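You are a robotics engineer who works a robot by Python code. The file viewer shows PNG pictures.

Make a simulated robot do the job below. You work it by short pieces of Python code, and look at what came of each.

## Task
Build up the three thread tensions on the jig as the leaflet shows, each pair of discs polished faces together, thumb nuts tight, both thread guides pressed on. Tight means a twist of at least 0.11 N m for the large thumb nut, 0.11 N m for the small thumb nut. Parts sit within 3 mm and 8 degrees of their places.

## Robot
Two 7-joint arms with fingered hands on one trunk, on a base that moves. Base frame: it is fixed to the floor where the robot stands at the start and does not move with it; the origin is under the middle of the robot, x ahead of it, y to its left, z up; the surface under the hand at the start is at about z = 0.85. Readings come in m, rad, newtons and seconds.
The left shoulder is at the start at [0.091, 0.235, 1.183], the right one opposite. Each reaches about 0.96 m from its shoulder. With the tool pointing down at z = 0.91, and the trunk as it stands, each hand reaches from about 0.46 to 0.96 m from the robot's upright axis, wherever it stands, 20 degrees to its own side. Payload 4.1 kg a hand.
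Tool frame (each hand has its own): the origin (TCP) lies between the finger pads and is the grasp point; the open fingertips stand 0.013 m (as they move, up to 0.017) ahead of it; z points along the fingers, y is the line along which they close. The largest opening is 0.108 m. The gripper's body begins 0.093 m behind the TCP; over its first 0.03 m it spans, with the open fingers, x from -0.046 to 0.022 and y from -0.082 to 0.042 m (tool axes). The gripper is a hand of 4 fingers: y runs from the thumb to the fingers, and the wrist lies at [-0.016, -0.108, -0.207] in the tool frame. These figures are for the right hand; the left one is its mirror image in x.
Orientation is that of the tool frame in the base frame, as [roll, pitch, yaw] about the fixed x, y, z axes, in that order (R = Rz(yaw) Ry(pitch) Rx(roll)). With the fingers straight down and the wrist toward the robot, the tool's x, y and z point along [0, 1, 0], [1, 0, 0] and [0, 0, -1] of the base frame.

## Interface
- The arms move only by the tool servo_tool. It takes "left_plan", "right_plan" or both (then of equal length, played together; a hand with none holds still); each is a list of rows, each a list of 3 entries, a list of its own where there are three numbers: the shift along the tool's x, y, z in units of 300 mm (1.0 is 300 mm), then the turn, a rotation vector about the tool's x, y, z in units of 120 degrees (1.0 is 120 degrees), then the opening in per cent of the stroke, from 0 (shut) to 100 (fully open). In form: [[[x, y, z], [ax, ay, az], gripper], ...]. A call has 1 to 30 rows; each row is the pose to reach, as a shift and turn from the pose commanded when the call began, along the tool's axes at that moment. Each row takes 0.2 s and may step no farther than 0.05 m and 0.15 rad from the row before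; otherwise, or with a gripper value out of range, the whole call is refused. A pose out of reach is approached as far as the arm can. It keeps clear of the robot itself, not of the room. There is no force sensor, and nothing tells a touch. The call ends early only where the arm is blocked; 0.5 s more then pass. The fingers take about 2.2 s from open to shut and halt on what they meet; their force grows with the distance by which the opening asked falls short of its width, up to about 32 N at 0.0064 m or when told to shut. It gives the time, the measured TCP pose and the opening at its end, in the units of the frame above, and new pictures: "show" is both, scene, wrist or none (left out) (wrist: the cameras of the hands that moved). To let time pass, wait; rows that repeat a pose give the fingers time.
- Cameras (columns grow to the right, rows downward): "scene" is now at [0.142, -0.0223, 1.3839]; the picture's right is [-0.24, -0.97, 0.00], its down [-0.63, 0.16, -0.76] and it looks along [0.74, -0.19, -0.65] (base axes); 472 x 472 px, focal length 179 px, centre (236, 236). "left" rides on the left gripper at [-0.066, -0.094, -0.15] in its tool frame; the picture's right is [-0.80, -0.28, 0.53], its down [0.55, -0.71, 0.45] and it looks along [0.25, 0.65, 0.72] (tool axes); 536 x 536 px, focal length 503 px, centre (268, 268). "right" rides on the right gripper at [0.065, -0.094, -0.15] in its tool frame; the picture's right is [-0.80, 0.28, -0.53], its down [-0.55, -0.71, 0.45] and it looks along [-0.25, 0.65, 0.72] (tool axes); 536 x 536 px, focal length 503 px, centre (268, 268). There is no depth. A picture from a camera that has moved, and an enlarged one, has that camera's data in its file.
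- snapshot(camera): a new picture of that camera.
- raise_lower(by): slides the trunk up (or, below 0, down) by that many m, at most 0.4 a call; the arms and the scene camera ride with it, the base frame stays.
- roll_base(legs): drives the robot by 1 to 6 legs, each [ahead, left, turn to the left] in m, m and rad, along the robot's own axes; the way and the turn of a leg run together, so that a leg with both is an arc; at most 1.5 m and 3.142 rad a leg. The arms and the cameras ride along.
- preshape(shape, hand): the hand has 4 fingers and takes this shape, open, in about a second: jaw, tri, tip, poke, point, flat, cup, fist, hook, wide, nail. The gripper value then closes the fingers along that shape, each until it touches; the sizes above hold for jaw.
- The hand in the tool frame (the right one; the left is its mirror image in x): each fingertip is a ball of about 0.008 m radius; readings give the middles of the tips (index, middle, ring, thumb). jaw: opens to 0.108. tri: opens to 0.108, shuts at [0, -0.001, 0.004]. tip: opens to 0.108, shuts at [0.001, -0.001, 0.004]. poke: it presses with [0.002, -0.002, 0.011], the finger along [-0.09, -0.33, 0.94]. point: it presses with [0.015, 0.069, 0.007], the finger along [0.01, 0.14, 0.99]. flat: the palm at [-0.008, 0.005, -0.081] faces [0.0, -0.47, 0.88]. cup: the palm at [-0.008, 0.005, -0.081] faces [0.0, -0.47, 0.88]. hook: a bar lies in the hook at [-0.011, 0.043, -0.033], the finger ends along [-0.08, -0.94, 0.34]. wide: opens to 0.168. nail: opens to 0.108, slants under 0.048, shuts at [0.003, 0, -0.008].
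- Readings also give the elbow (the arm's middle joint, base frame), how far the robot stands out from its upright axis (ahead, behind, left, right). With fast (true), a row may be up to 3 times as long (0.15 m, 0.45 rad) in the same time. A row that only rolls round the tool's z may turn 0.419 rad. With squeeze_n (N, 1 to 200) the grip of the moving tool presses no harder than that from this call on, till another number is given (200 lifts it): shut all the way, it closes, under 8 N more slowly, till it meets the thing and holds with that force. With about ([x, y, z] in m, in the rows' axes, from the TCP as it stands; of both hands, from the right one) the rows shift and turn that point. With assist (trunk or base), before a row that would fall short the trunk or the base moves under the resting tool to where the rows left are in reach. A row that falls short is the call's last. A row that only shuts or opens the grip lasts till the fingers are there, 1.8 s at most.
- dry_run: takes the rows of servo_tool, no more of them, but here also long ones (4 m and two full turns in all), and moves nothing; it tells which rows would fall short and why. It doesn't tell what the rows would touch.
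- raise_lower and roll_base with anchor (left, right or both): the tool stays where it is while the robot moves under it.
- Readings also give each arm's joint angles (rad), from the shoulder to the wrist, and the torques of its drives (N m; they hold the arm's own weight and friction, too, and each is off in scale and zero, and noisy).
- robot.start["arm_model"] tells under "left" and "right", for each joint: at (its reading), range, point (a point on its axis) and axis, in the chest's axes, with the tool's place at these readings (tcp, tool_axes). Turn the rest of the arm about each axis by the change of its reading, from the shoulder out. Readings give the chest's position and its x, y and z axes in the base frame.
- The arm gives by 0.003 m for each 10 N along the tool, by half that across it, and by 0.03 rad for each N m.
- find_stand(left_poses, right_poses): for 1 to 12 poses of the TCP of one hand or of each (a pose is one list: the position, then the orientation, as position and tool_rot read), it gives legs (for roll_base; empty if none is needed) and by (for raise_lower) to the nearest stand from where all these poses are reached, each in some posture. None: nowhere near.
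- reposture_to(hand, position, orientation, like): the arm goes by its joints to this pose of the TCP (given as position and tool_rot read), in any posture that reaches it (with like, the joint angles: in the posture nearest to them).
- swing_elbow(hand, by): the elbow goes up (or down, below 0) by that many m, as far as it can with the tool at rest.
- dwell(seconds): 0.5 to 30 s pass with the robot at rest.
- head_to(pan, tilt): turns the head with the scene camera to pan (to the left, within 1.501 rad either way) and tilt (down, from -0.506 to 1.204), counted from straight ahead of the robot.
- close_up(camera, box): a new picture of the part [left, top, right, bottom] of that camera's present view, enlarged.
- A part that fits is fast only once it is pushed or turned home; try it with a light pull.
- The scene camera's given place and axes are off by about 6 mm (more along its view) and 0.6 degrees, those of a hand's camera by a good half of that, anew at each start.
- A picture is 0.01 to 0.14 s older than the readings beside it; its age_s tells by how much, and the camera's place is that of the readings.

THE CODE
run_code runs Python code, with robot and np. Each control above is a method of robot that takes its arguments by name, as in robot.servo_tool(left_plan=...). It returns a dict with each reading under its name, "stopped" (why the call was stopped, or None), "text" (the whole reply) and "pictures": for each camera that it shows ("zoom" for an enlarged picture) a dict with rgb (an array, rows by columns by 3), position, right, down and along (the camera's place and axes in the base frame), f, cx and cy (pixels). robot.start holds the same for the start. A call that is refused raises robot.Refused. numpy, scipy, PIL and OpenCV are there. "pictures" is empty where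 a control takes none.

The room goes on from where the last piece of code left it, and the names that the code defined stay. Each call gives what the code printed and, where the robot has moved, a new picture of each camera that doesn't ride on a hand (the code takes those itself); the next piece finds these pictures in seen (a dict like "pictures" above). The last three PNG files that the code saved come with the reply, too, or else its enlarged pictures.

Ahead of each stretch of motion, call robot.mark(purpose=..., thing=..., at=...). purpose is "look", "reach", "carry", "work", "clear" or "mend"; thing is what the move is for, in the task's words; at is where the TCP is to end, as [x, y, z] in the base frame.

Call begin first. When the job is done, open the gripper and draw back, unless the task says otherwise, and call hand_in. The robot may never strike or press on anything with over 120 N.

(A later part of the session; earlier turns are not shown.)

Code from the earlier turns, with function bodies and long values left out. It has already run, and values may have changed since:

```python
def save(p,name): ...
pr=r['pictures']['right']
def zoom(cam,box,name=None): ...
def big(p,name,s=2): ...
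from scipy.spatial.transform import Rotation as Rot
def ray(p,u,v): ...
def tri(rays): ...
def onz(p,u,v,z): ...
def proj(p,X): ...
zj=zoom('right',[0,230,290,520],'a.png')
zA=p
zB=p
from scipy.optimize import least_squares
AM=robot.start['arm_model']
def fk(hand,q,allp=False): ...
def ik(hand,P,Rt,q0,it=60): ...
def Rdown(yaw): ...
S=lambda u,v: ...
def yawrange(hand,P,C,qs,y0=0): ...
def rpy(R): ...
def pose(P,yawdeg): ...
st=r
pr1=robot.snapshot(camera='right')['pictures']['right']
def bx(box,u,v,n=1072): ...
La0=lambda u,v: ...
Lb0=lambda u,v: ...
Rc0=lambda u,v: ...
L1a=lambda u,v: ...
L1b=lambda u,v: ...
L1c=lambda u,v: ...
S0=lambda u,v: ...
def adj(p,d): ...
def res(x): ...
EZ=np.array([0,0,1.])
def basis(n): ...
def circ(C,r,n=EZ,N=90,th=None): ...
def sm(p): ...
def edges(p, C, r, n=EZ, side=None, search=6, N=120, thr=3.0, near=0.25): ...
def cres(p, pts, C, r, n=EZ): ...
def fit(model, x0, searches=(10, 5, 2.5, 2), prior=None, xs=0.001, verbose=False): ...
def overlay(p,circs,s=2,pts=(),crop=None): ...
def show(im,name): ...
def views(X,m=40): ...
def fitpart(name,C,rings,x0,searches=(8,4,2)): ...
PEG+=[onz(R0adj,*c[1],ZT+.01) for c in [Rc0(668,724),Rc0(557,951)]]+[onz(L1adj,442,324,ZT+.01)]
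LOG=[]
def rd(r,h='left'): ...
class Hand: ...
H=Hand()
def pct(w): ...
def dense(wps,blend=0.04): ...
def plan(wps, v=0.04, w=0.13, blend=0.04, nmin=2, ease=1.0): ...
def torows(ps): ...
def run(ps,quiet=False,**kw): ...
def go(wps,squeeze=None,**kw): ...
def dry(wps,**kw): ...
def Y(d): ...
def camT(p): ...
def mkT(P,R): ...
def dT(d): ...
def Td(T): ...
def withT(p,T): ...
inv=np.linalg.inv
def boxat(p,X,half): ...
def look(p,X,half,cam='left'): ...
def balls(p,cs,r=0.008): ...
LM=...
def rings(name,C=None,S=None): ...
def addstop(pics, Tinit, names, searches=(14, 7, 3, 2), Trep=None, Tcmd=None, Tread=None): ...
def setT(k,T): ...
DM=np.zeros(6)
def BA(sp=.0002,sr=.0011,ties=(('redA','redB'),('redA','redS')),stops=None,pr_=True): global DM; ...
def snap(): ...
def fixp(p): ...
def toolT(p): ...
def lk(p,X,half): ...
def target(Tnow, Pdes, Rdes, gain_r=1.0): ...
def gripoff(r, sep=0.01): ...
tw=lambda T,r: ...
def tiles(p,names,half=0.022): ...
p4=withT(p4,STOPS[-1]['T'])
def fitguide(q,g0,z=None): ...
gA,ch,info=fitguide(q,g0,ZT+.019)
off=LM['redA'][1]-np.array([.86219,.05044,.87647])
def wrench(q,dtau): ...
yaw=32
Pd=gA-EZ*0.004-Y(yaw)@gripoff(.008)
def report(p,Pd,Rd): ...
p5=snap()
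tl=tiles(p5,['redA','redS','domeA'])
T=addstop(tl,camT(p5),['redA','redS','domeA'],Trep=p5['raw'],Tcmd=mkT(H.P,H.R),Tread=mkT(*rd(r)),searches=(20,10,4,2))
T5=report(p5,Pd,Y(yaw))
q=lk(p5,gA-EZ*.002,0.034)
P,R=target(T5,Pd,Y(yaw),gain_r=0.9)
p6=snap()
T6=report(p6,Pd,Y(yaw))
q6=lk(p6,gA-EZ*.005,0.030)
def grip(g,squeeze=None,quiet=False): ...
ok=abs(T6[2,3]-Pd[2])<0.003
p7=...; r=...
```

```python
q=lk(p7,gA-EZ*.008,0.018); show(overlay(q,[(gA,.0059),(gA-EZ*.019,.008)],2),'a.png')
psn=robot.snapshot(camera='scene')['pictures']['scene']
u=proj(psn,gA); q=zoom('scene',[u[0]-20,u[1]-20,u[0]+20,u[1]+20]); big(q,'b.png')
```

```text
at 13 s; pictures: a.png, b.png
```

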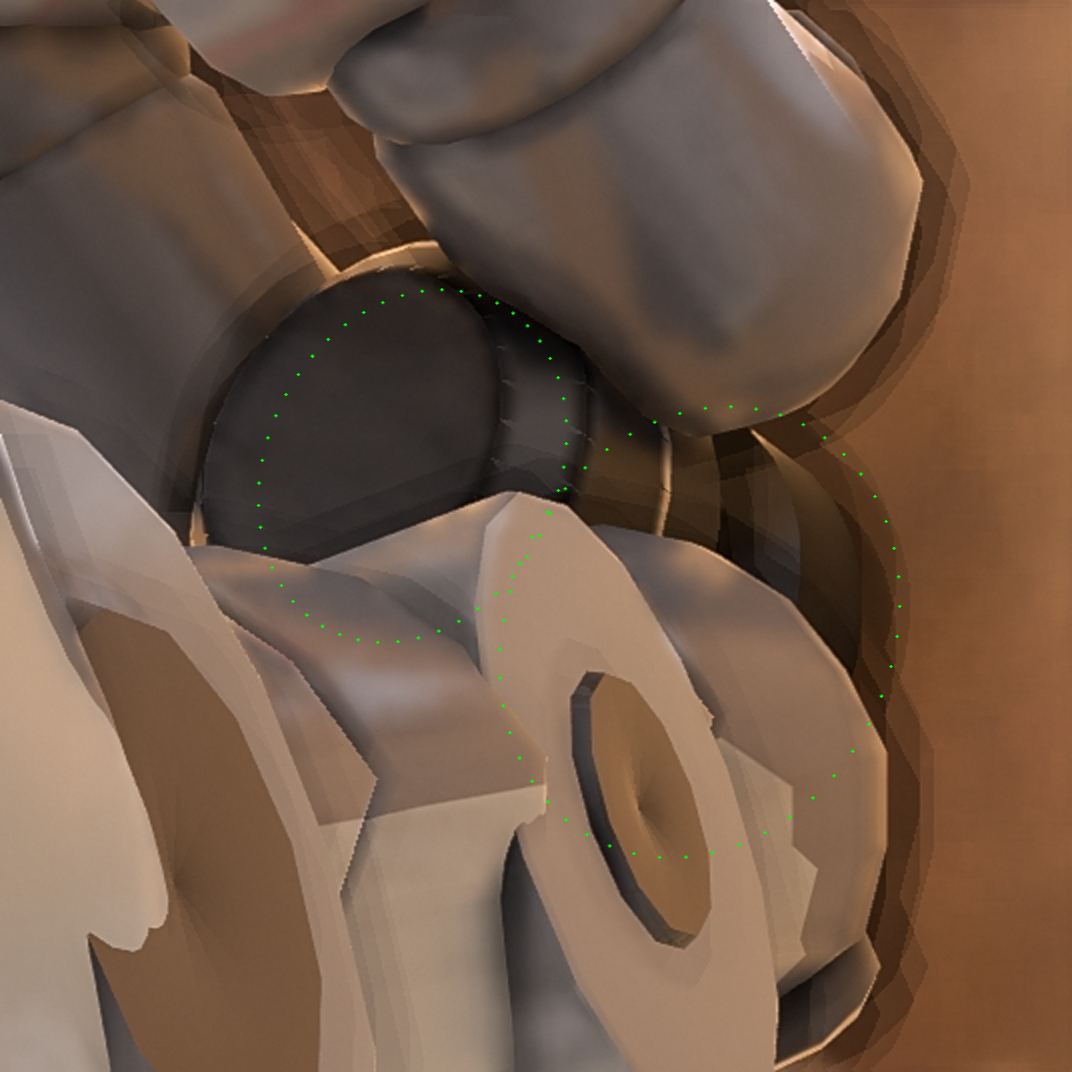

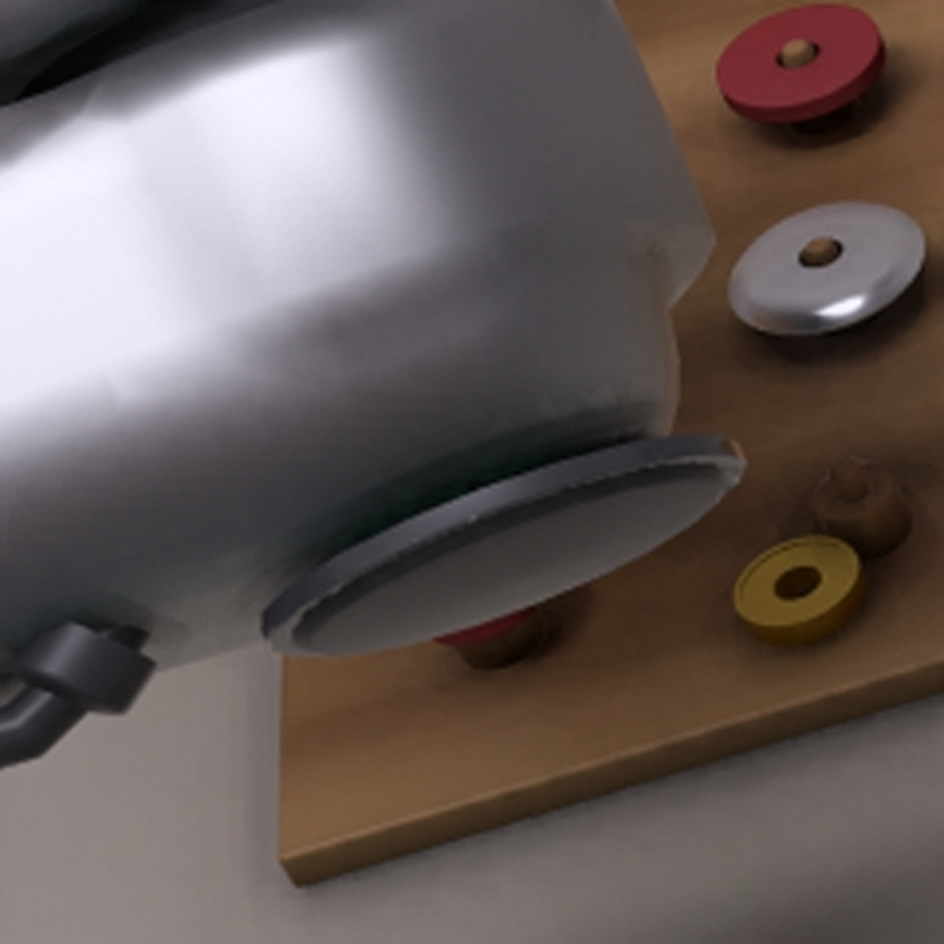

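```python
qg0=lk(p7,gA-EZ*.008,0.018); p7keep=p7
TCR=inv(mkT(*rd(st,'right')))@camT(pr1)
C0=np.array([0.0950,-0.152,1.1677]); qr=np.array(H.last['right_joint angles'])
JC=np.array([0.605,-0.28,0.91])
handpts=np.array([[0.009,0.07,0.01],[-0.03,0.07,0.01],[0,-0.07,0.01],[-0.05,0.04,-0.09],[0.025,0.04,-0.09],[-0.05,-0.08,-0.1],[0.025,-0.08,-0.1],[0.085,-0.094,-0.15],[-0.016,-0.108,-0.207]])
def evalq(q):
    P,R,pts,_=fk('right',q,True); T=mkT(P+C0,R); Tc=T@TCR; pc=setT(dict(f=503.4,cx=268,cy=268),Tc)
    return T,pc,(T[:3,:3]@handpts.T).T+T[:3,3],pts+C0
rng=np.array(AM['right']['range'])
def cost(q,az,el):
    T,pc,hp,jp=evalq(q); u=proj(pc,JC); d=pc['position']-JC; D=np.linalg.norm(d)
    a=np.degrees(np.arctan2(d[1],d[0])); e=np.degrees(np.arcsin(d[2]/D)); h=lambda x:np.maximum(x,0)
    return np.r_[(u-[140,200])/[15,50],(a-az)/3,(e-el)/2,(D-0.46)/0.03,h(0.905-hp[:,2])/0.003,h(hp[:,0]-0.62)/0.003,h(hp[:,1]+0.53)/0.005,h(0.97-jp[3:,2])/0.005,(q-qr)/0.8,h(rng[:,0]+.2-q)/.02,h(q-rng[:,1]+.2)/.02]
sols=[]
for az,el in [(-105,15),(-110,20),(-100,20),(-115,12)]:
    best=None
    for k in range(6):
        o=least_squares(cost,qr+np.random.RandomState(k).randn(7)*0.4*(k>0),args=(az,el))
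        if best is None or o.cost<best.cost: best=o
    T,pc,hp,jp=evalq(best.x); sols.append((T,best.x))
    print(az,el,round(best.cost,1),best.x.round(2),'tcp',T[:3,3].round(3),'z',T[:3,2].round(2),'y',T[:3,1].round(2),'cam',pc['position'].round(3),'uv',proj(pc,JC).round(),'elbow',jp[3].round(2),'rot',round(Rot.from_matrix(T[:3,:3]@Y(0).T).magnitude(),2))
```

```text
-105 15 3.9 [-0.34  1.07  0.2   1.61 -0.7   1.52 -2.14] tcp [ 0.459 -0.564  0.99 ] z [-0.09  0.94  0.34] y [ 0.42  0.34 -0.84] cam [ 0.493 -0.743  1.045] uv [138. 200.] elbow [ 0.09 -0.73  1.  ] rot 2.08
-110 20 3.5 [-0.3   1.05  0.25  1.63 -0.86  1.46 -2.8 ] tcp [ 0.459 -0.558  0.965] z [-0.33  0.94 -0.1 ] y [ 0.85  0.25 -0.46] cam [ 0.456 -0.709  1.081] uv [139. 202.] elbow [ 0.1  -0.73  0.99] rot 1.47
-100 20 2.7 [-0.08  1.08  0.09  1.44 -0.84  1.63 -2.62] tcp [ 0.496 -0.565  0.973] z [-0.41  0.91  0.04] y [ 0.7   0.35 -0.63] cam [ 0.532 -0.721  1.075] uv [138. 200.] elbow [ 0.17 -0.73  0.99] rot 1.63
-115 12 8.5 [ 0.19  2.01 -0.76  1.85 -2.66 -0.9  -2.71] tcp [ 0.547 -0.596  0.98 ] z [ 0.63  0.32 -0.71] y [0.09 0.87 0.48] cam [ 0.392 -0.703  1.009] uv [137. 145.] elbow [ 0.18 -0.74  1.32] rot 1.49
at 13 s; pictures: 086_zoom.png
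```

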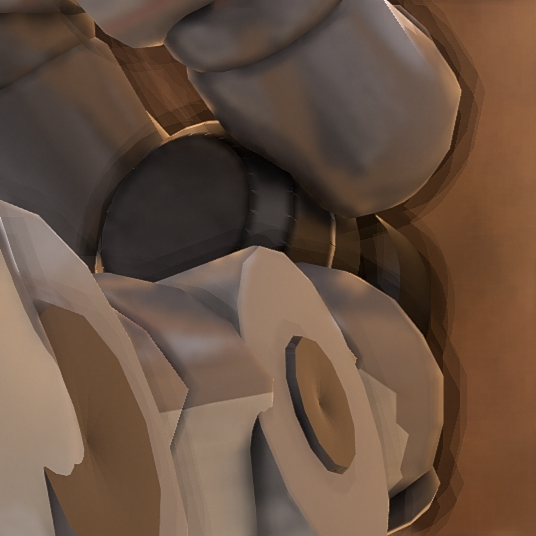

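```python
o=least_squares(cost,sols[2][1],args=(-105,18)); TR,pc,hp,jp=evalq(o.x); print(o.x.round(2),TR[:3,3].round(3),hp.min(0).round(3),hp.max(0).round(3))
HR=Hand(); HR.P,HR.R=np.array([0.5931,-0.4145,1.1225]),Y(0)
pinB0=np.array([0.636,-0.238,0.891])
hov=np.r_[pinB0[:2],0.935]
psL=plan([(H.P+EZ*0.05,H.R,0),(np.r_[0.66,-0.19,0.985],Y(5),0),(np.r_[hov[:2],0.975],Y(0),0),(hov,Y(0),0)],v=0.035)
n=len(psL); nr=min(n,15); print(n)
rv=Rot.from_matrix(HR.R.T@TR[:3,:3]).as_rotvec(); rowsR=[]
for k in range(1,n+1):
    t=min(1,k/nr); t2=np.interp(t,[0,.1,.2,.8,.9,1],[0,.035,.125,.875,.965,1])
    rowsR.append([(HR.R.T@(TR[:3,3]-HR.P)*t2/0.3).tolist(),(rv*t2/np.radians(120)).tolist(),100])
print(np.max(np.linalg.norm(np.diff([x[1] for x in rowsR],axis=0),axis=1))*np.radians(120))
print(robot.dry_run(left_plan=torows(psL),right_plan=rowsR)['text'])
```

```text
[-0.29  1.07  0.21  1.6  -0.78  1.52 -2.36] [ 0.464 -0.56   0.983] [ 0.401 -0.79   0.905] [ 0.528 -0.529  1.08 ]
15
0.153124603608845
every row is in reach
left fingertips at the last pose, as now bent (base frame): [[0.643, -0.248, 0.933], [0.647, -0.228, 0.933], [0.628, -0.21, 1.002], [0.625, -0.239, 0.935]]
right fingertips at the last pose, as now bent (base frame): [[0.506, -0.537, 0.945], [0.492, -0.538, 0.932], [0.479, -0.543, 0.92], [0.422, -0.576, 1.026]]
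at 13 s; pictures: scene
```

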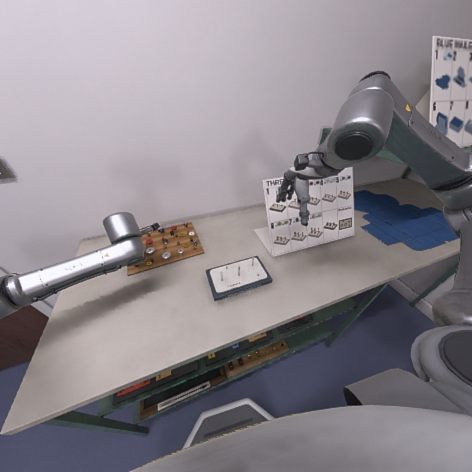

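```python
psL=plan([(H.P+EZ*0.05,H.R,0),(np.r_[0.66,-0.19,0.985],Y(5),0),(np.r_[hov[:2],0.975],Y(0),0),(hov,Y(0),0)],v=0.03)
n=len(psL); rowsR=[]
for k in range(1,n+1):
    t2=np.interp(k/n,[0,.1,.2,.8,.9,1],[0,.035,.125,.875,.965,1])
    rowsR.append([(HR.R.T@(TR[:3,3]-HR.P)*t2/0.3).tolist(),(rv*t2/np.radians(120)).tolist(),100])
robot.mark(purpose='carry',thing='thread guide',at=[0.636,-0.238,0.895])
r=run(psL,right_plan=rowsR); print(r['right_position'],r['right_joint angles'],r['left_joint angles'],r['left_joint torques'])
p8=snap(); big(p8,'a.png'); st8=r
pR=robot.snapshot(camera='right')['pictures']['right']; save(pR,'b.png')
u=proj(pR,JC+[0,0,0.01]); zR=zoom('right',[u[0]-100,u[1]-100,u[0]+100,u[1]+100]); big(zR,'c.png')
```

```text
t 17.4 rows 17 cmd [ 0.636 -0.238  0.935] err mm [-1.  -0.3  3.1] mrad [-4. -1.  3.] w 0.0053 tips [[-9.9, 7.4, 4.7], [8.9, 12.4, 4.1], [27.3, -5.4, -70.8], [-0.8, -9.9, 3.1]]
[0.4654, -0.5594, 0.9846] [-0.267, 1.011, 0.274, 1.611, -0.84, 1.573, -2.304] [1.407, 0.436, -1.391, 2.1, 0.789, -1.733, 1.906] [21.38, 1.96, 8.7, 3.77, -1.25, 0.03, 0.37]
at 17 s; pictures: scene, a.png, b.png, c.png
```

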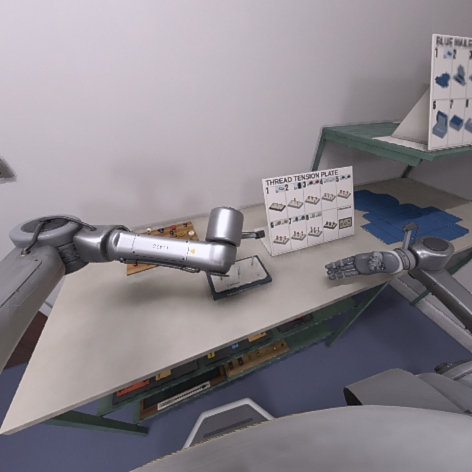

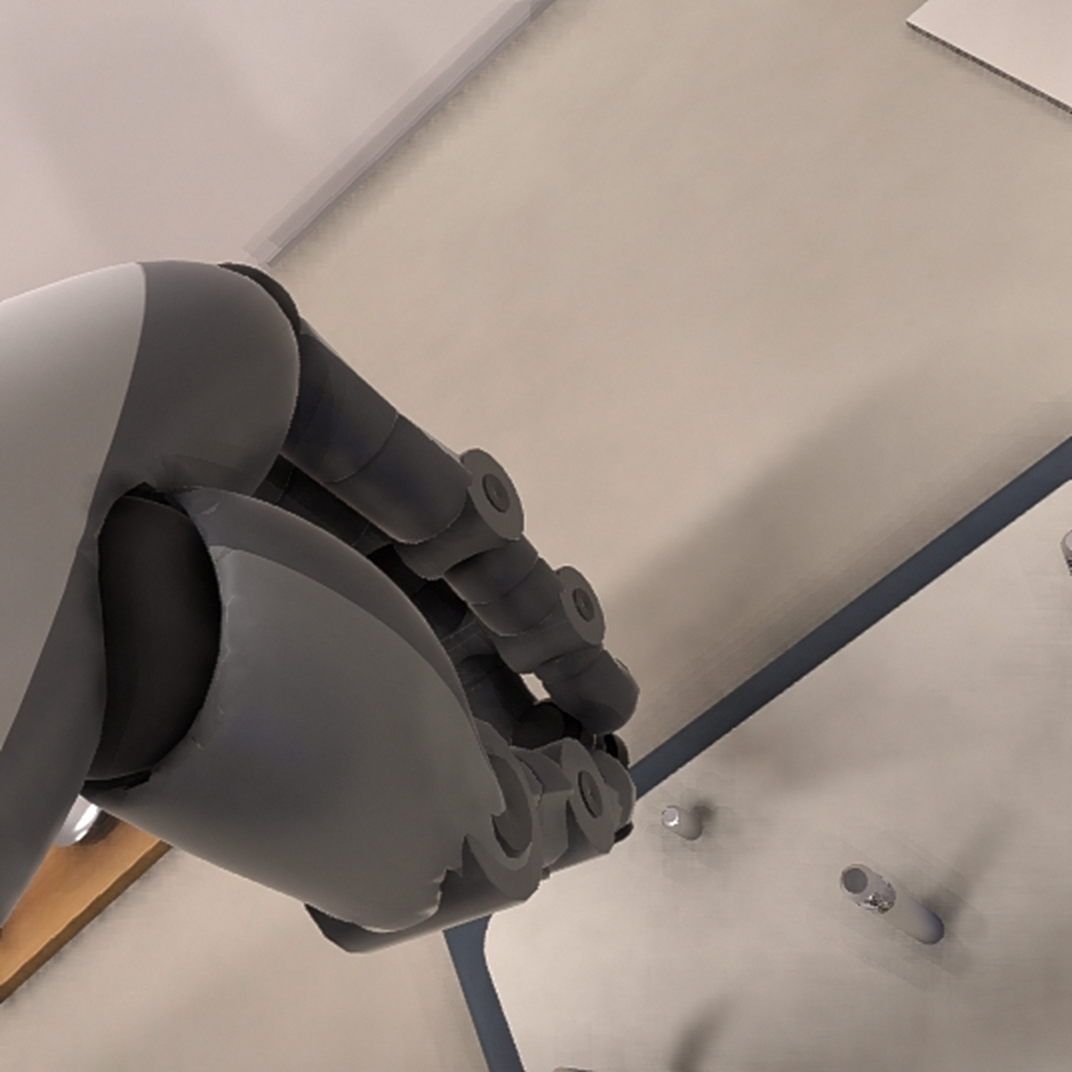

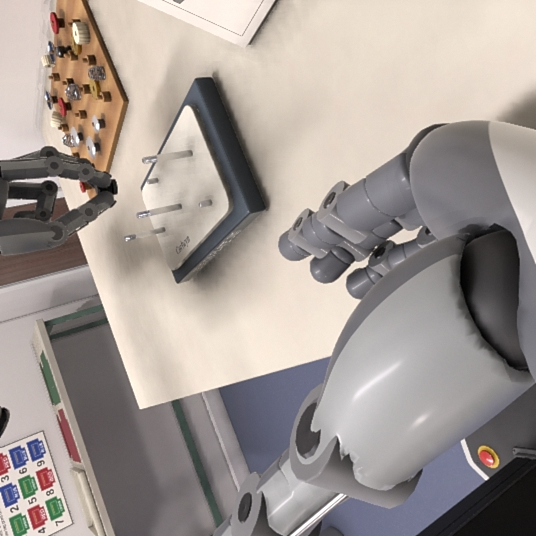

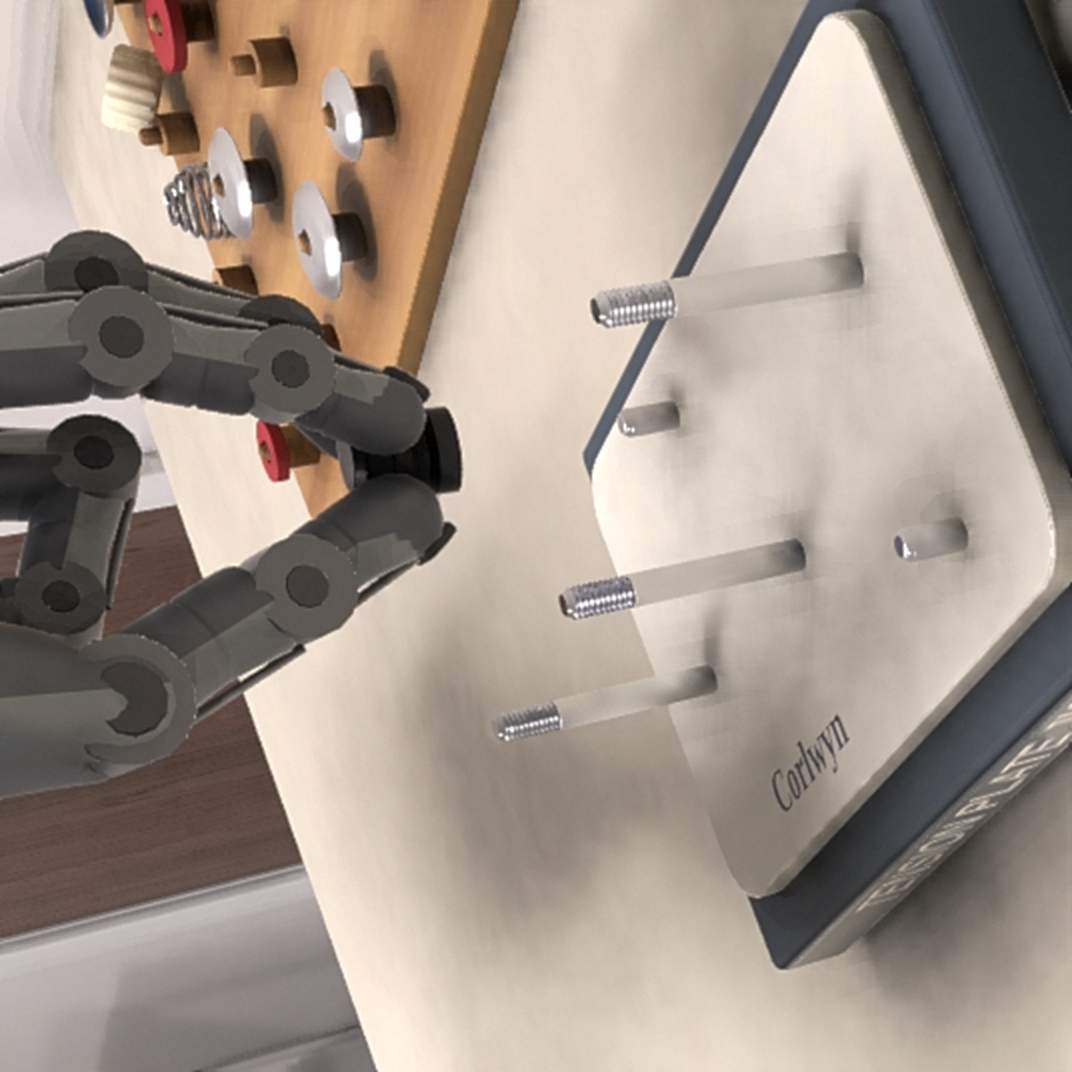

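```python
def rz(u,v,h=45): return zoom('right',[u-h,v-h,u+h,v+h])
def up(im): return np.ascontiguousarray(np.rot90(im,-1))
print(proj(pR,JC+[0,0,0.01]))
qa=rz(125,186); show(up(overlay(qa,[],2)),'a.png')
qb=lk(p8,hov-EZ*0.025,0.026); big(qb,'b.png')
big(zoom('scene',[258,160,360,262]),'c.png')
```

```text
[131.65156564 202.79378867]
at 17 s; pictures: a.png, b.png, c.png
```

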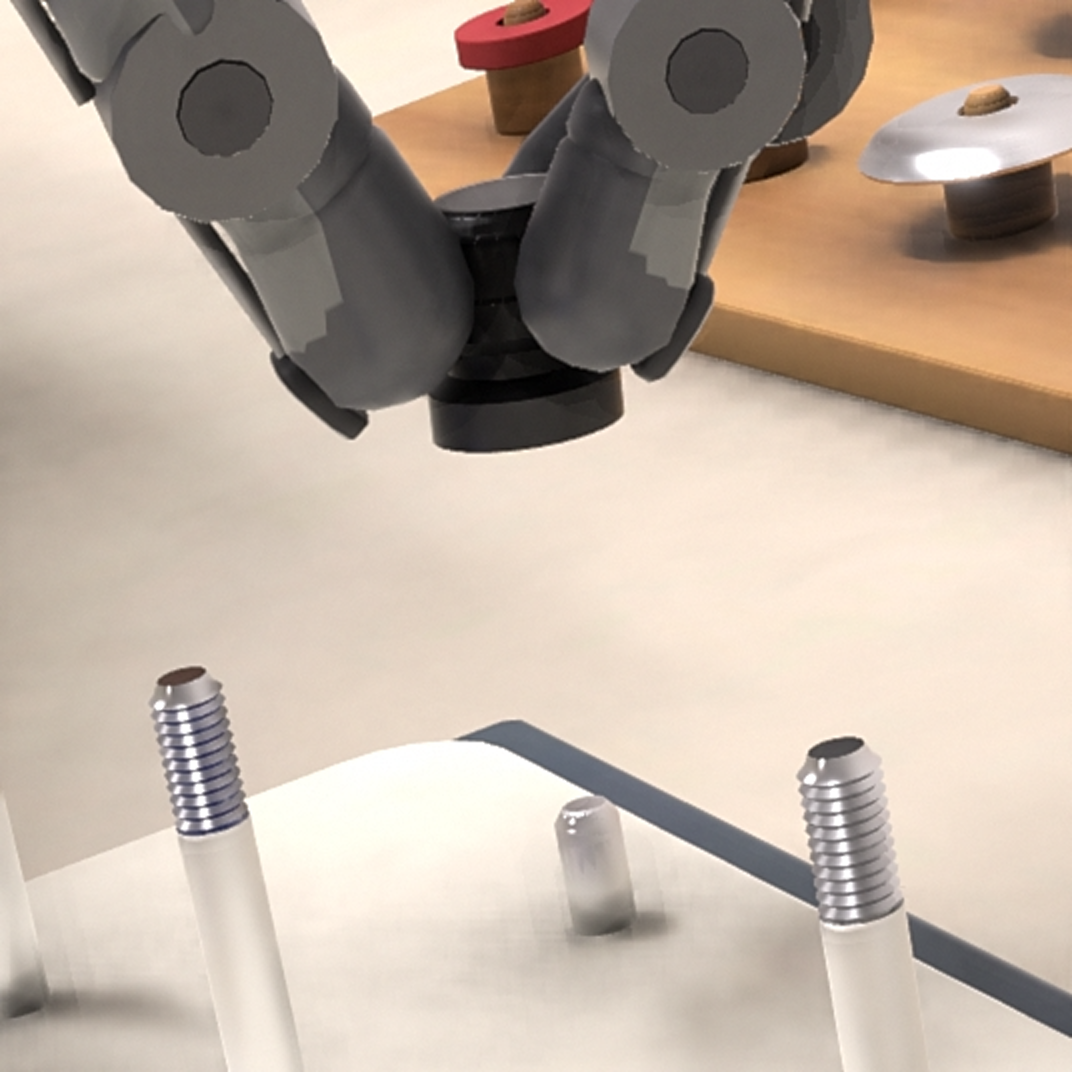

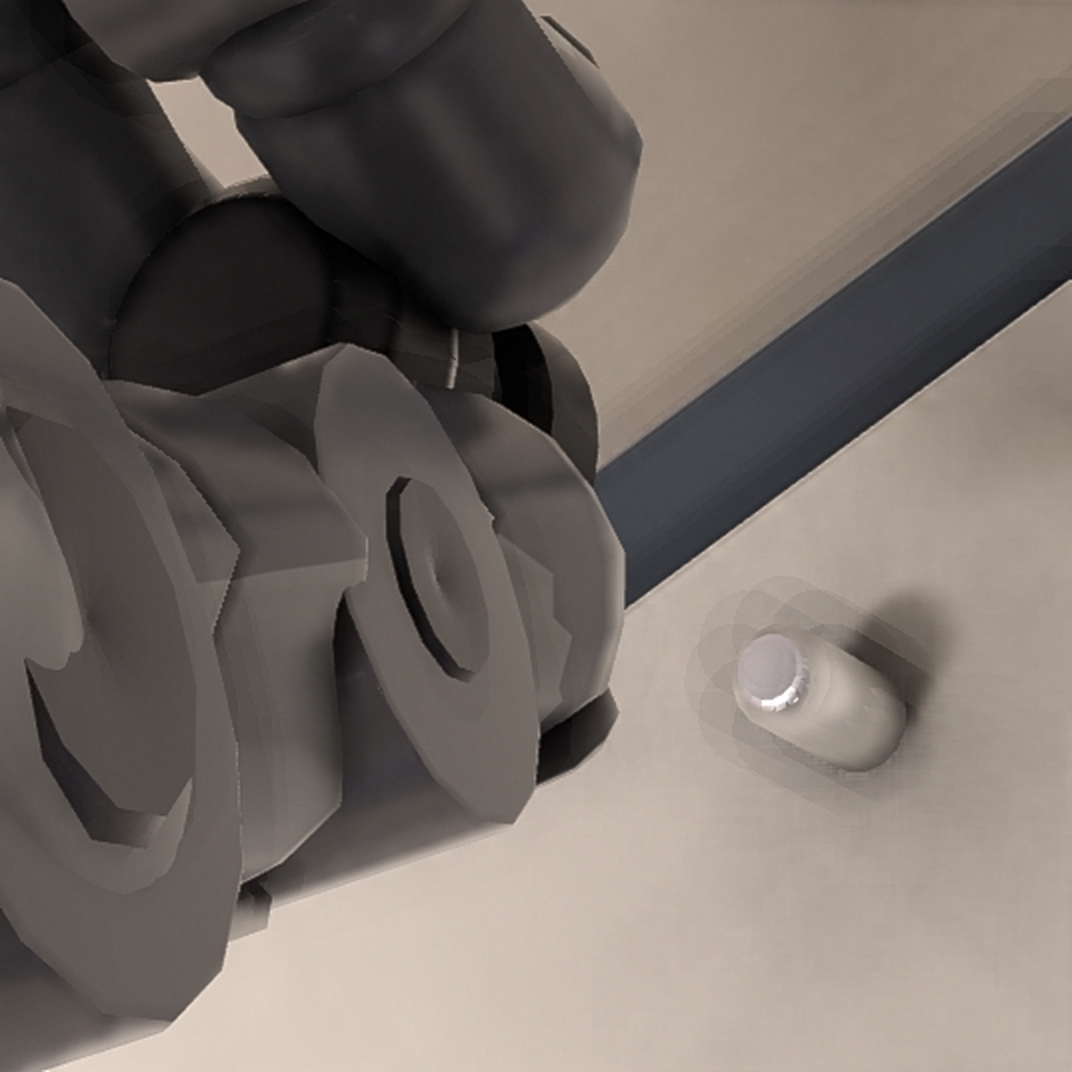

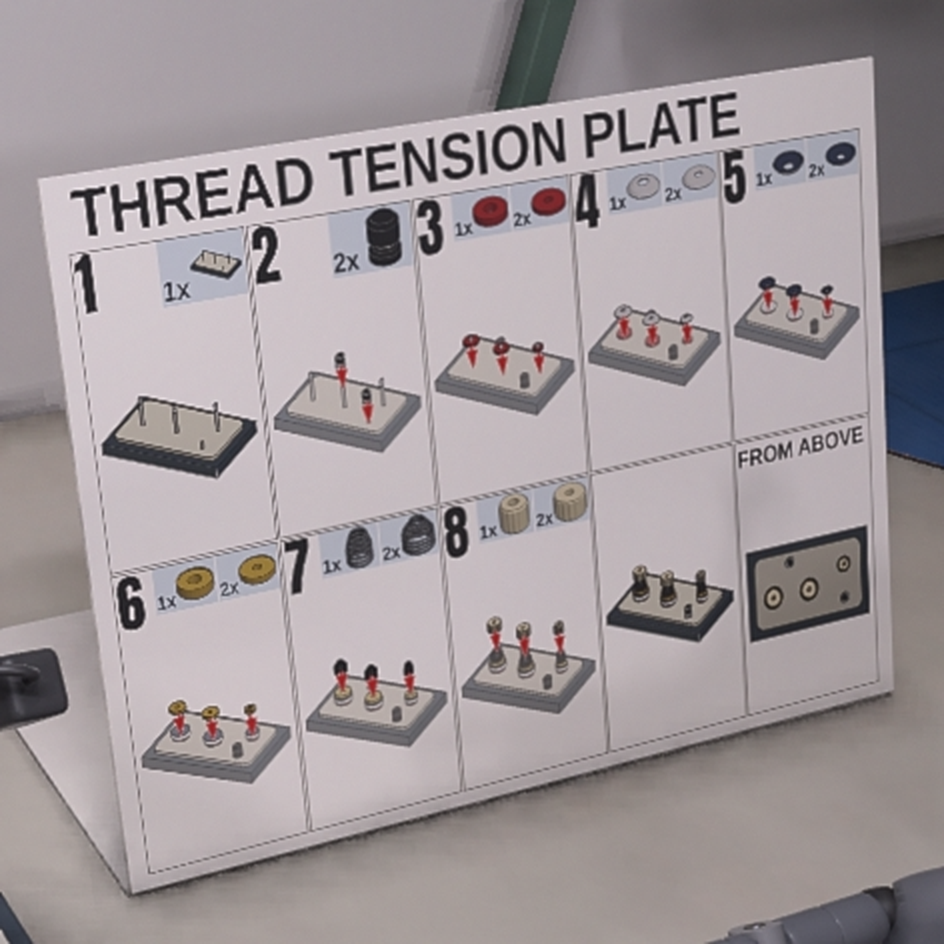

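```python
ZR=lambda u,v:(31.65+u*200/1072,102.79+v*200/1072)
J0={'L':(497,728,712,679),'M':(562,603,799,553),'R':(594,313,856,268),'pB':(620,424,675,413),'pF':(898,548,962,534)}
RT={k:rz(*((np.array(ZR(*v[:2]))+ZR(*v[2:]))/2),45) for k,v in J0.items()}
LT={'pB':zoom('left',[295,365,385,455]),'M':zoom('left',[400,405,490,495])}
ims=[np.asarray(RT[k]['rgb']) for k in ('L','M','R','pF')]
show(np.vstack([np.hstack(ims[:2]),np.hstack(ims[2:])]),'a.png')
show(np.hstack([np.asarray(LT[k]['rgb']) for k in LT]),'b.png')
```

```text
at 17 s; pictures: a.png, b.png
```

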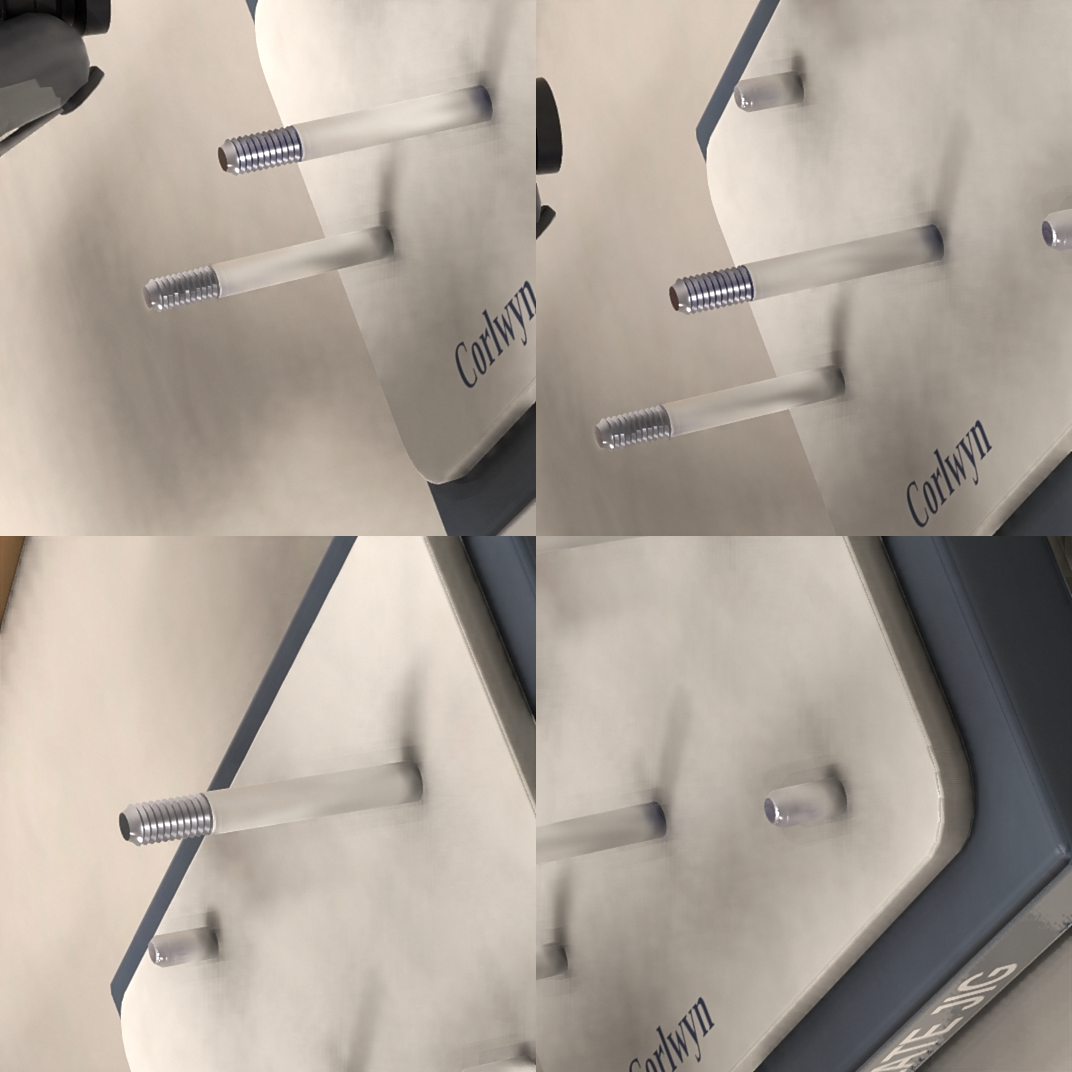

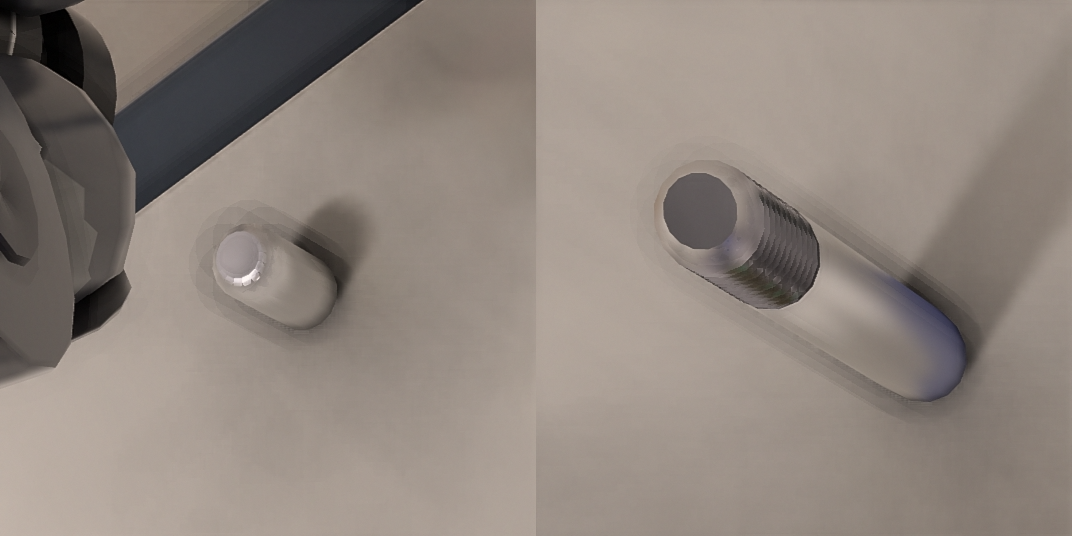

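```python
pts={'L':[(RT['L'],147.5,295.5),(zA,264,230.5)],'M':[(RT['L'],222,158),(LT['M'],164,211),(zB,228,200)],'R':[(RT['R'],124,291),(zj,462,242)],
'pB':[(RT['M'],203,100),(LT['pB'],238,253),(zA,513.5,162)],'pF':[(RT['pF'],235,275),(zj,402,356)],
'Lb':[(RT['L'],386,241),(zA,166,356)],'Mb':[(RT['L'],485,102.5),(LT['M'],388,357),(zB,102.5,303)],'Rb':[(RT['R'],414,245),(zB,520,329)],'pBb':[(RT['M'],261,88),(LT['pB'],303,293),(zA,490,191)],'pFb':[(RT['pF'],301,262)]}
def grp(p):
    for k,q in (('R0',pr),('pR',pR)):
        if np.linalg.norm(p['position']-q['position'])<1e-3: return k
    return 'L8'
trayR0=[('redB',Rc0(581,154)[1])]
def jres(x):
    dr,a,b,c=x[:24].reshape(4,6); xy=dict(zip(['L','M','R','pB','pF'],x[24:34].reshape(5,2))); zp,hs,hp=x[34:37]
    Tc={'R0':camT(pr)@dT(dr)@dT(a),'pR':camT(pR)@dT(dr)@dT(b),'L8':p8['raw']@dT(DM)@dT(c)}; r=[]
    for k,ob in pts.items():
        X=np.r_[xy[k[:-1]],zp] if k.endswith('b') else np.r_[xy[k],zp+(hp if k[0]=='p' else hs)]
        for p,u,v in ob: r+=list((proj(setT(p,Tc[grp(p)]),X)-[u,v])/(2.0 if k.endswith('b') else 0.8))
    for n,uv in trayR0: r+=list((proj(setT(pr,Tc['R0']),LM[n][1])-uv)/0.6)
    for n,uv in (('redS',ZR(268,450)),('domeA',ZR(221,185))): r+=list((proj(setT(pR,Tc['pR']),LM[n][1])-uv)/0.8)
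    sg=np.array([.0003]*3+[.0012]*3)
    return np.r_[r,dr/np.array([.003]*3+[.005]*3),a/sg,b/sg,c/sg]
o=least_squares(jres,np.r_[np.zeros(24),.59,-.214,.597,-.276,.628,-.335,.634,-.24,.578,-.338,.878,.047,.013],x_scale=1e-3); x=o.x
print(o.cost,(x[:24].reshape(4,6)*1000).round(1),x[24:].round(4)); print(o.fun[:-24].round(1))
DR=x[:6].copy(); TRc=camT(pR)@dT(DR)@dT(x[12:18]); T8c=p8['raw']@dT(DM)@dT(x[18:24])
JXY=dict(zip(['L','M','R','pB','pF'],x[24:34].reshape(5,2).copy())); ZP,HS,HP=x[34:37]
```

```text
42.94833473540018 [[-2.3  3.9 -0.4  6.1 -4.7  0.1]
 [-0.1 -0.   0.1 -1.2 -0.5 -0.2]
 [ 0.   0.  -0.1  1.5  0.2  0.2]
 [-0.1  0.   0.  -0.9 -2.8 -0.4]] [ 0.5877 -0.2125  0.5944 -0.274   0.6249 -0.3331  0.6347 -0.2384  0.5772
 -0.338   0.877   0.045   0.0109]
[-0.2  1.9  0.7 -0.9  0.4  1.3  1.2 -0.4 -1.5 -0.8  0.6  0.2  3.4 -2.6
 -0.6 -3.3 -0.6  1.7  0.9  2.  -0.6  0.6  1.1 -0.1  0.5 -0.5  0.4 -0.2
 -0.4 -0.  -1.8 -1.5 -1.3  0.3  0.   0.1 -2.3  1.   0.1 -0.7 -0.8 -1.3
 -0.9  0.8  0.1 -0.6 -0.2 -0.3  0.5 -0.4  0.7 -0.5]
at 17 s; pictures: none, as the robot has not moved
```

```python
JN=['L','M','R','pB','pF']
jviews=[(RT['L'],['L','M']),(RT['R'],['R','pB']),(RT['pF'],['pF']),(zA,['L','pB']),(zB,['M','Rb']),(zj,['R','pF']),(LT['M'],['M']),(LT['pB'],['pB'])]
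def jun(x):
    dr,a,b,c=x[:24].reshape(4,6)
    Tc={'R0':camT(pr)@dT(dr)@dT(a),'pR':camT(pR)@dT(dr)@dT(b),'L8':p8['raw']@dT(DM)@dT(c)}
    return Tc,dict(zip(JN,x[24:34].reshape(5,2))),x[34],dict(L=x[35],M=x[35],R=x[36],pB=x[37],pF=x[37]),x[38:42]
def jmodel(x):
    Tc,xy,zp,h,(rt,rb,rpt,rpb)=jun(x); out=[]
    for p,ns in jviews:
        q=withT(p,Tc[grp(p)])
        for n in ns:
            k=n[:-1] if n=='Rb' else n; pin=k[0]=='p'
            if n!='Rb': out.append((q,np.r_[xy[k],zp+h[k]],rpt if pin else rt,EZ,None))
            out.append((q,np.r_[xy[k],zp],rpb if pin else rb,EZ,'near'))
    return out
def jprior(x):
    Tc=jun(x)[0]; r=[]
    for n,uv in trayR0: r+=list((proj(setT(pr,Tc['R0']),LM[n][1])-uv)/0.6)
    for n,uv in (('redS',ZR(268,450)),('domeA',ZR(221,185))): r+=list((proj(setT(pR,Tc['pR']),LM[n][1])-uv)/0.8)
    sg=np.array([.0003]*3+[.0012]*3)
    return 2.0*np.r_[r,x[:6]/np.array([.003]*3+[.005]*3),x[6:12]/sg,x[12:18]/sg,x[18:24]/sg]
def fit2(model,x0,searches,prior,fs=0.5,wt=1.0):
    x=np.array(x0,float)
    for s in searches:
        E=[edges(p,C,r,n,side,s,N=60) for p,C,r,n,side in model(x)]; c=max(fs,s/5)
        def f(y):
            a=np.concatenate([cres(p,e,C,r,n) for e,(p,C,r,n,side) in zip(E,model(y))])/c
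            return np.r_[wt*np.sign(a)*np.sqrt(np.log1p(a*a)),prior(y)]
        o=least_squares(f,x,x_scale=1e-3,max_nfev=30); x=o.x
    rr=[cres(p,e,C,r,n) for e,(p,C,r,n,side) in zip(E,model(x))]
    return x,[(int((np.abs(a)<0.8).sum()),len(a)) for a in rr],o
xj,info,o=fit2(jmodel,np.r_[x[:35],HS,HS,HP,.002,.003,.0017,.0025],(5,3,2),jprior)
print((xj[:24].reshape(4,6)*1000).round(1),(xj[24:]*1000).round(2),info)
Tc,JXY,ZP,JH,JR=jun(xj); TRc=Tc['pR']; T8c=Tc['L8']; DR=xj[:6]
TOP={k:np.r_[JXY[k],ZP+JH[k]] for k in JN}
def jc(names=JN): return [c for k in names for c in ((TOP[k],JR[2] if k[0]=='p' else JR[0]),(np.r_[JXY[k],ZP],JR[3] if k[0]=='p' else JR[1]))]
qaR=withT(qa,TRc); qbL=withT(qb,T8c)
gb0=(toolT(withT(p8,T8c))@np.array([0.002,0.002,0.0165,1]))[:3]
def gmodel(x):
    n=np.r_[x[3:5],1]; n/=np.linalg.norm(n); B=x[:3]
    return [(q,B,.008,n,'near') for q in (qaR,qbL)]+[(q,B+n*.019,.0059,n,'far') for q in (qaR,)]+[(qbL,B+n*.019,.0059,n,None)]
b0=tri([ray(qaR,431/2,536-527/2),ray(qbL,425/2,440/2)]); t0=tri([ray(qaR,195/2,536-505/2),ray(qbL,222/2,335/2)]); print(gb0,b0,t0)
show(np.hstack([up(overlay(qaR,jc()+[(b0[0],.008),(t0[0],.0059)],2)),overlay(qbL,jc()+[(b0[0],.008),(t0[0],.0059)],2)]),'a.png')
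```

```text
[[-3.3  3.5  2.5  6.3 -4.5 -0.7]
 [-0.2  0.3  0.2 -0.9 -0.3  0.1]
 [ 0.2 -0.3 -0.1  1.3 -0.  -0.1]
 [-0.7 -0.2 -0.3  0.4 -1.4  1.5]] [ 588.02 -212.31  594.83 -273.6   625.27 -332.24  635.02 -238.15  577.98
 -337.64  877.15   44.65   44.65   10.97    1.95    3.01    1.71    2.91] [(53, 58), (23, 24), (60, 60), (25, 25), (60, 60), (24, 25), (54, 59), (21, 22), (56, 60), (21, 23), (47, 57), (25, 25), (39, 57), (25, 25), (42, 56), (25, 25), (25, 25), (37, 55), (25, 25), (57, 60), (26, 26), (60, 60), (17, 23), (35, 56), (17, 21)]
[ 0.63690609 -0.23714829  0.92135703] (array([ 0.63694377, -0.23766827,  0.92095188]), [np.float64(0.001088704815793365), np.float64(0.0010887048157933444)]) (array([ 0.6374075 , -0.2377749 ,  0.93964354]), [np.float64(0.00021278209576995895), np.float64(0.00021278209576980483)])
at 17 s; pictures: none, as the robot has not moved
```

View /workdir/runs/start0/a.png

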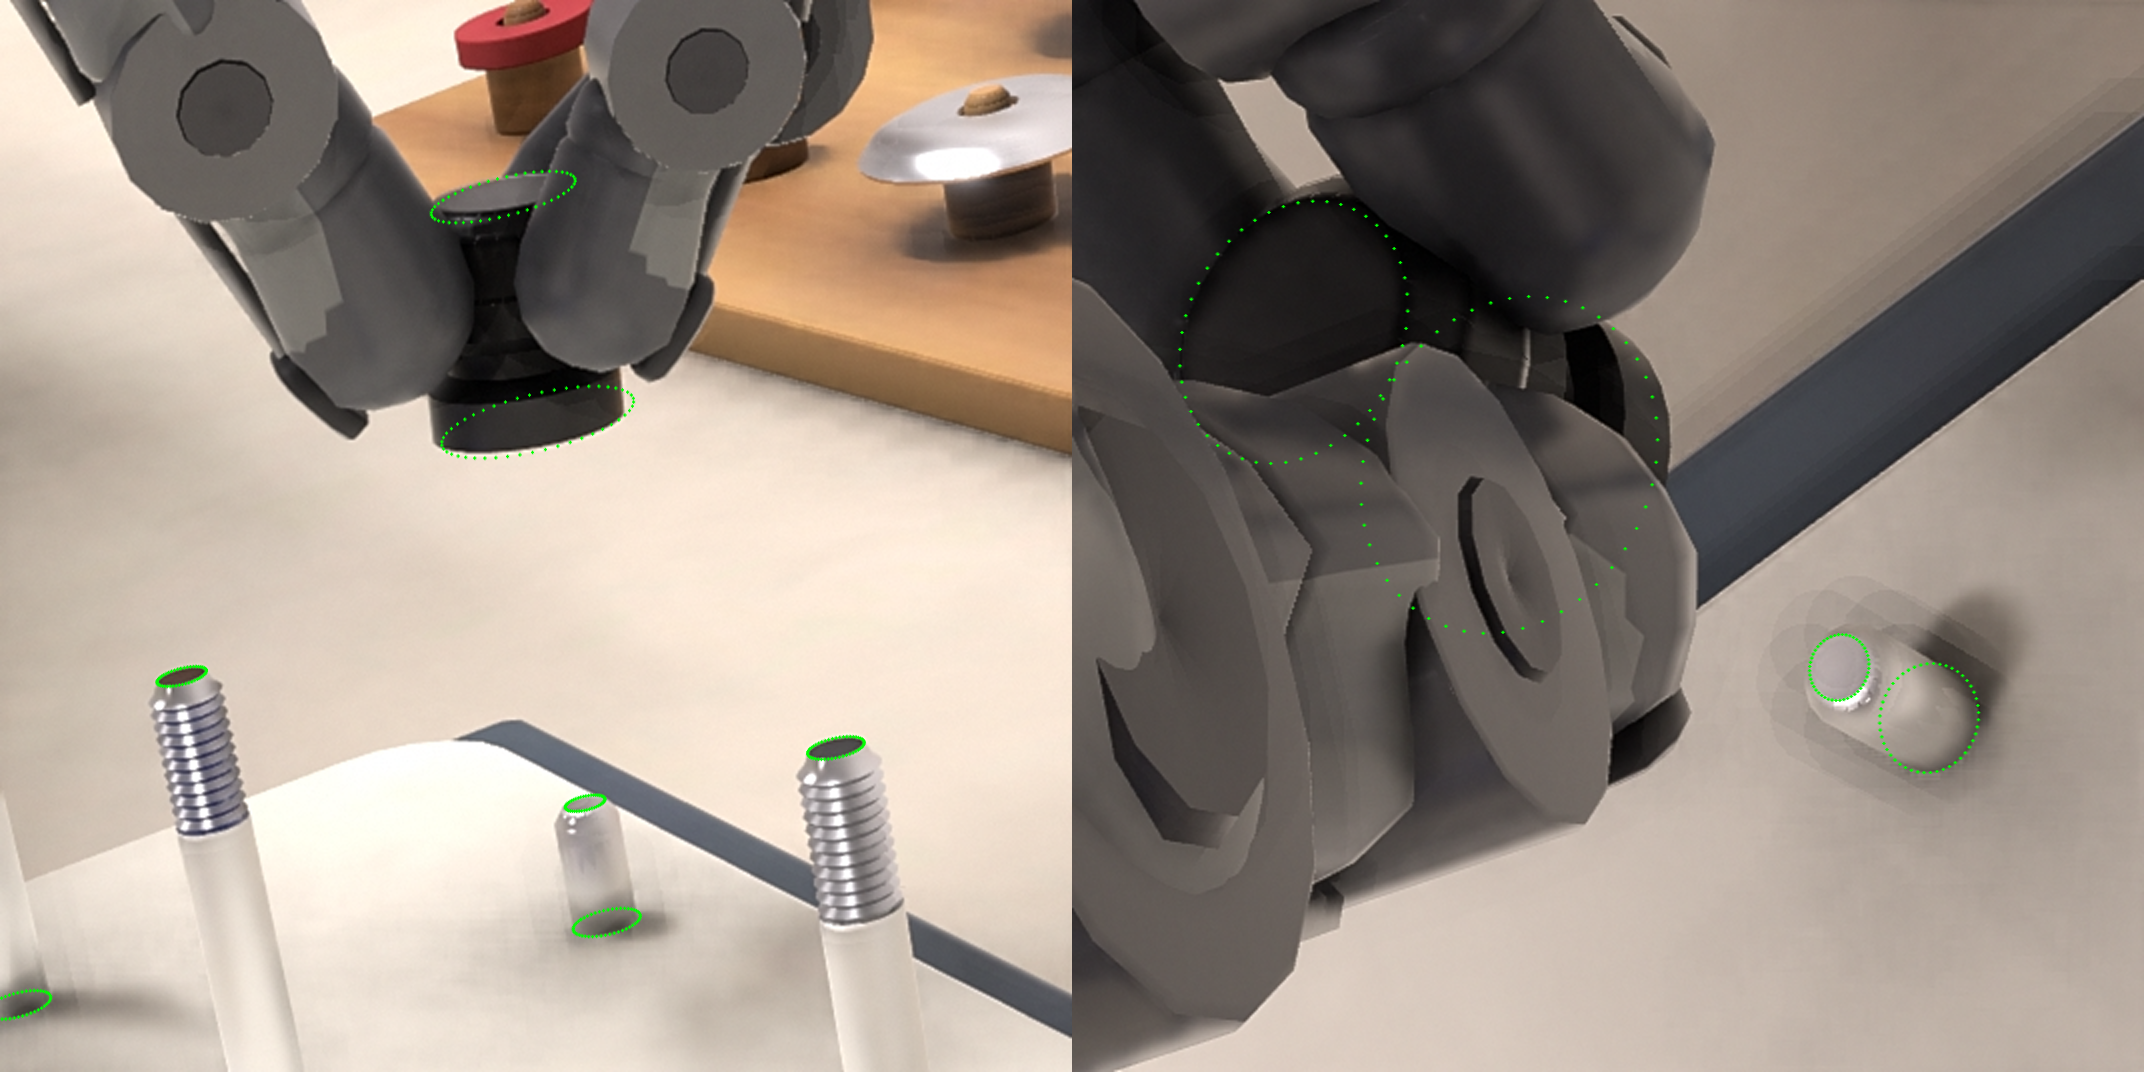

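```python
def sidepts(p,pts): return np.array(pts,float)
def nrm(a,b):
    n=np.r_[a,b,1.]; return n/np.linalg.norm(n)
x0=np.r_[b0[0]+[-.0006,-.0004,0],0.04,0.02]
xg,info=fit(gmodel,x0,(6,4,2.5,2),xs=np.array([1e-3]*3+[.05]*2)); n=nrm(*xg[3:5]); print(xg.round(4),info,np.degrees(np.arccos(n[2])))
cs=[(xg[:3],.008,n),(xg[:3]+n*.019,.0059,n),(xg[:3]+n*.0165,.008,n)]
a=up(overlay(qaR,cs,3))[150:800,500:1150]; b=overlay(qbL,cs,2)[100:750,50:700]
show(np.hstack([a,b]),'a.png')
T8=toolT(withT(p8,T8c)); print('tool tilt',Rot.from_matrix(T8[:3,:3]@Y(0).T).as_rotvec().round(4),'B in tool',(inv(T8)@np.r_[xg[:3],1]).round(4))
```

```text
[ 0.6358 -0.2383  0.9212  0.0926  0.0255] [(48, 51), (21, 23), (13, 42), (37, 75)] 5.485976043431153
tool tilt [0.0008 0.0004 0.003 ] B in tool [8.00e-04 9.00e-04 1.67e-02 1.00e+00]
at 17 s; pictures: a.png
```

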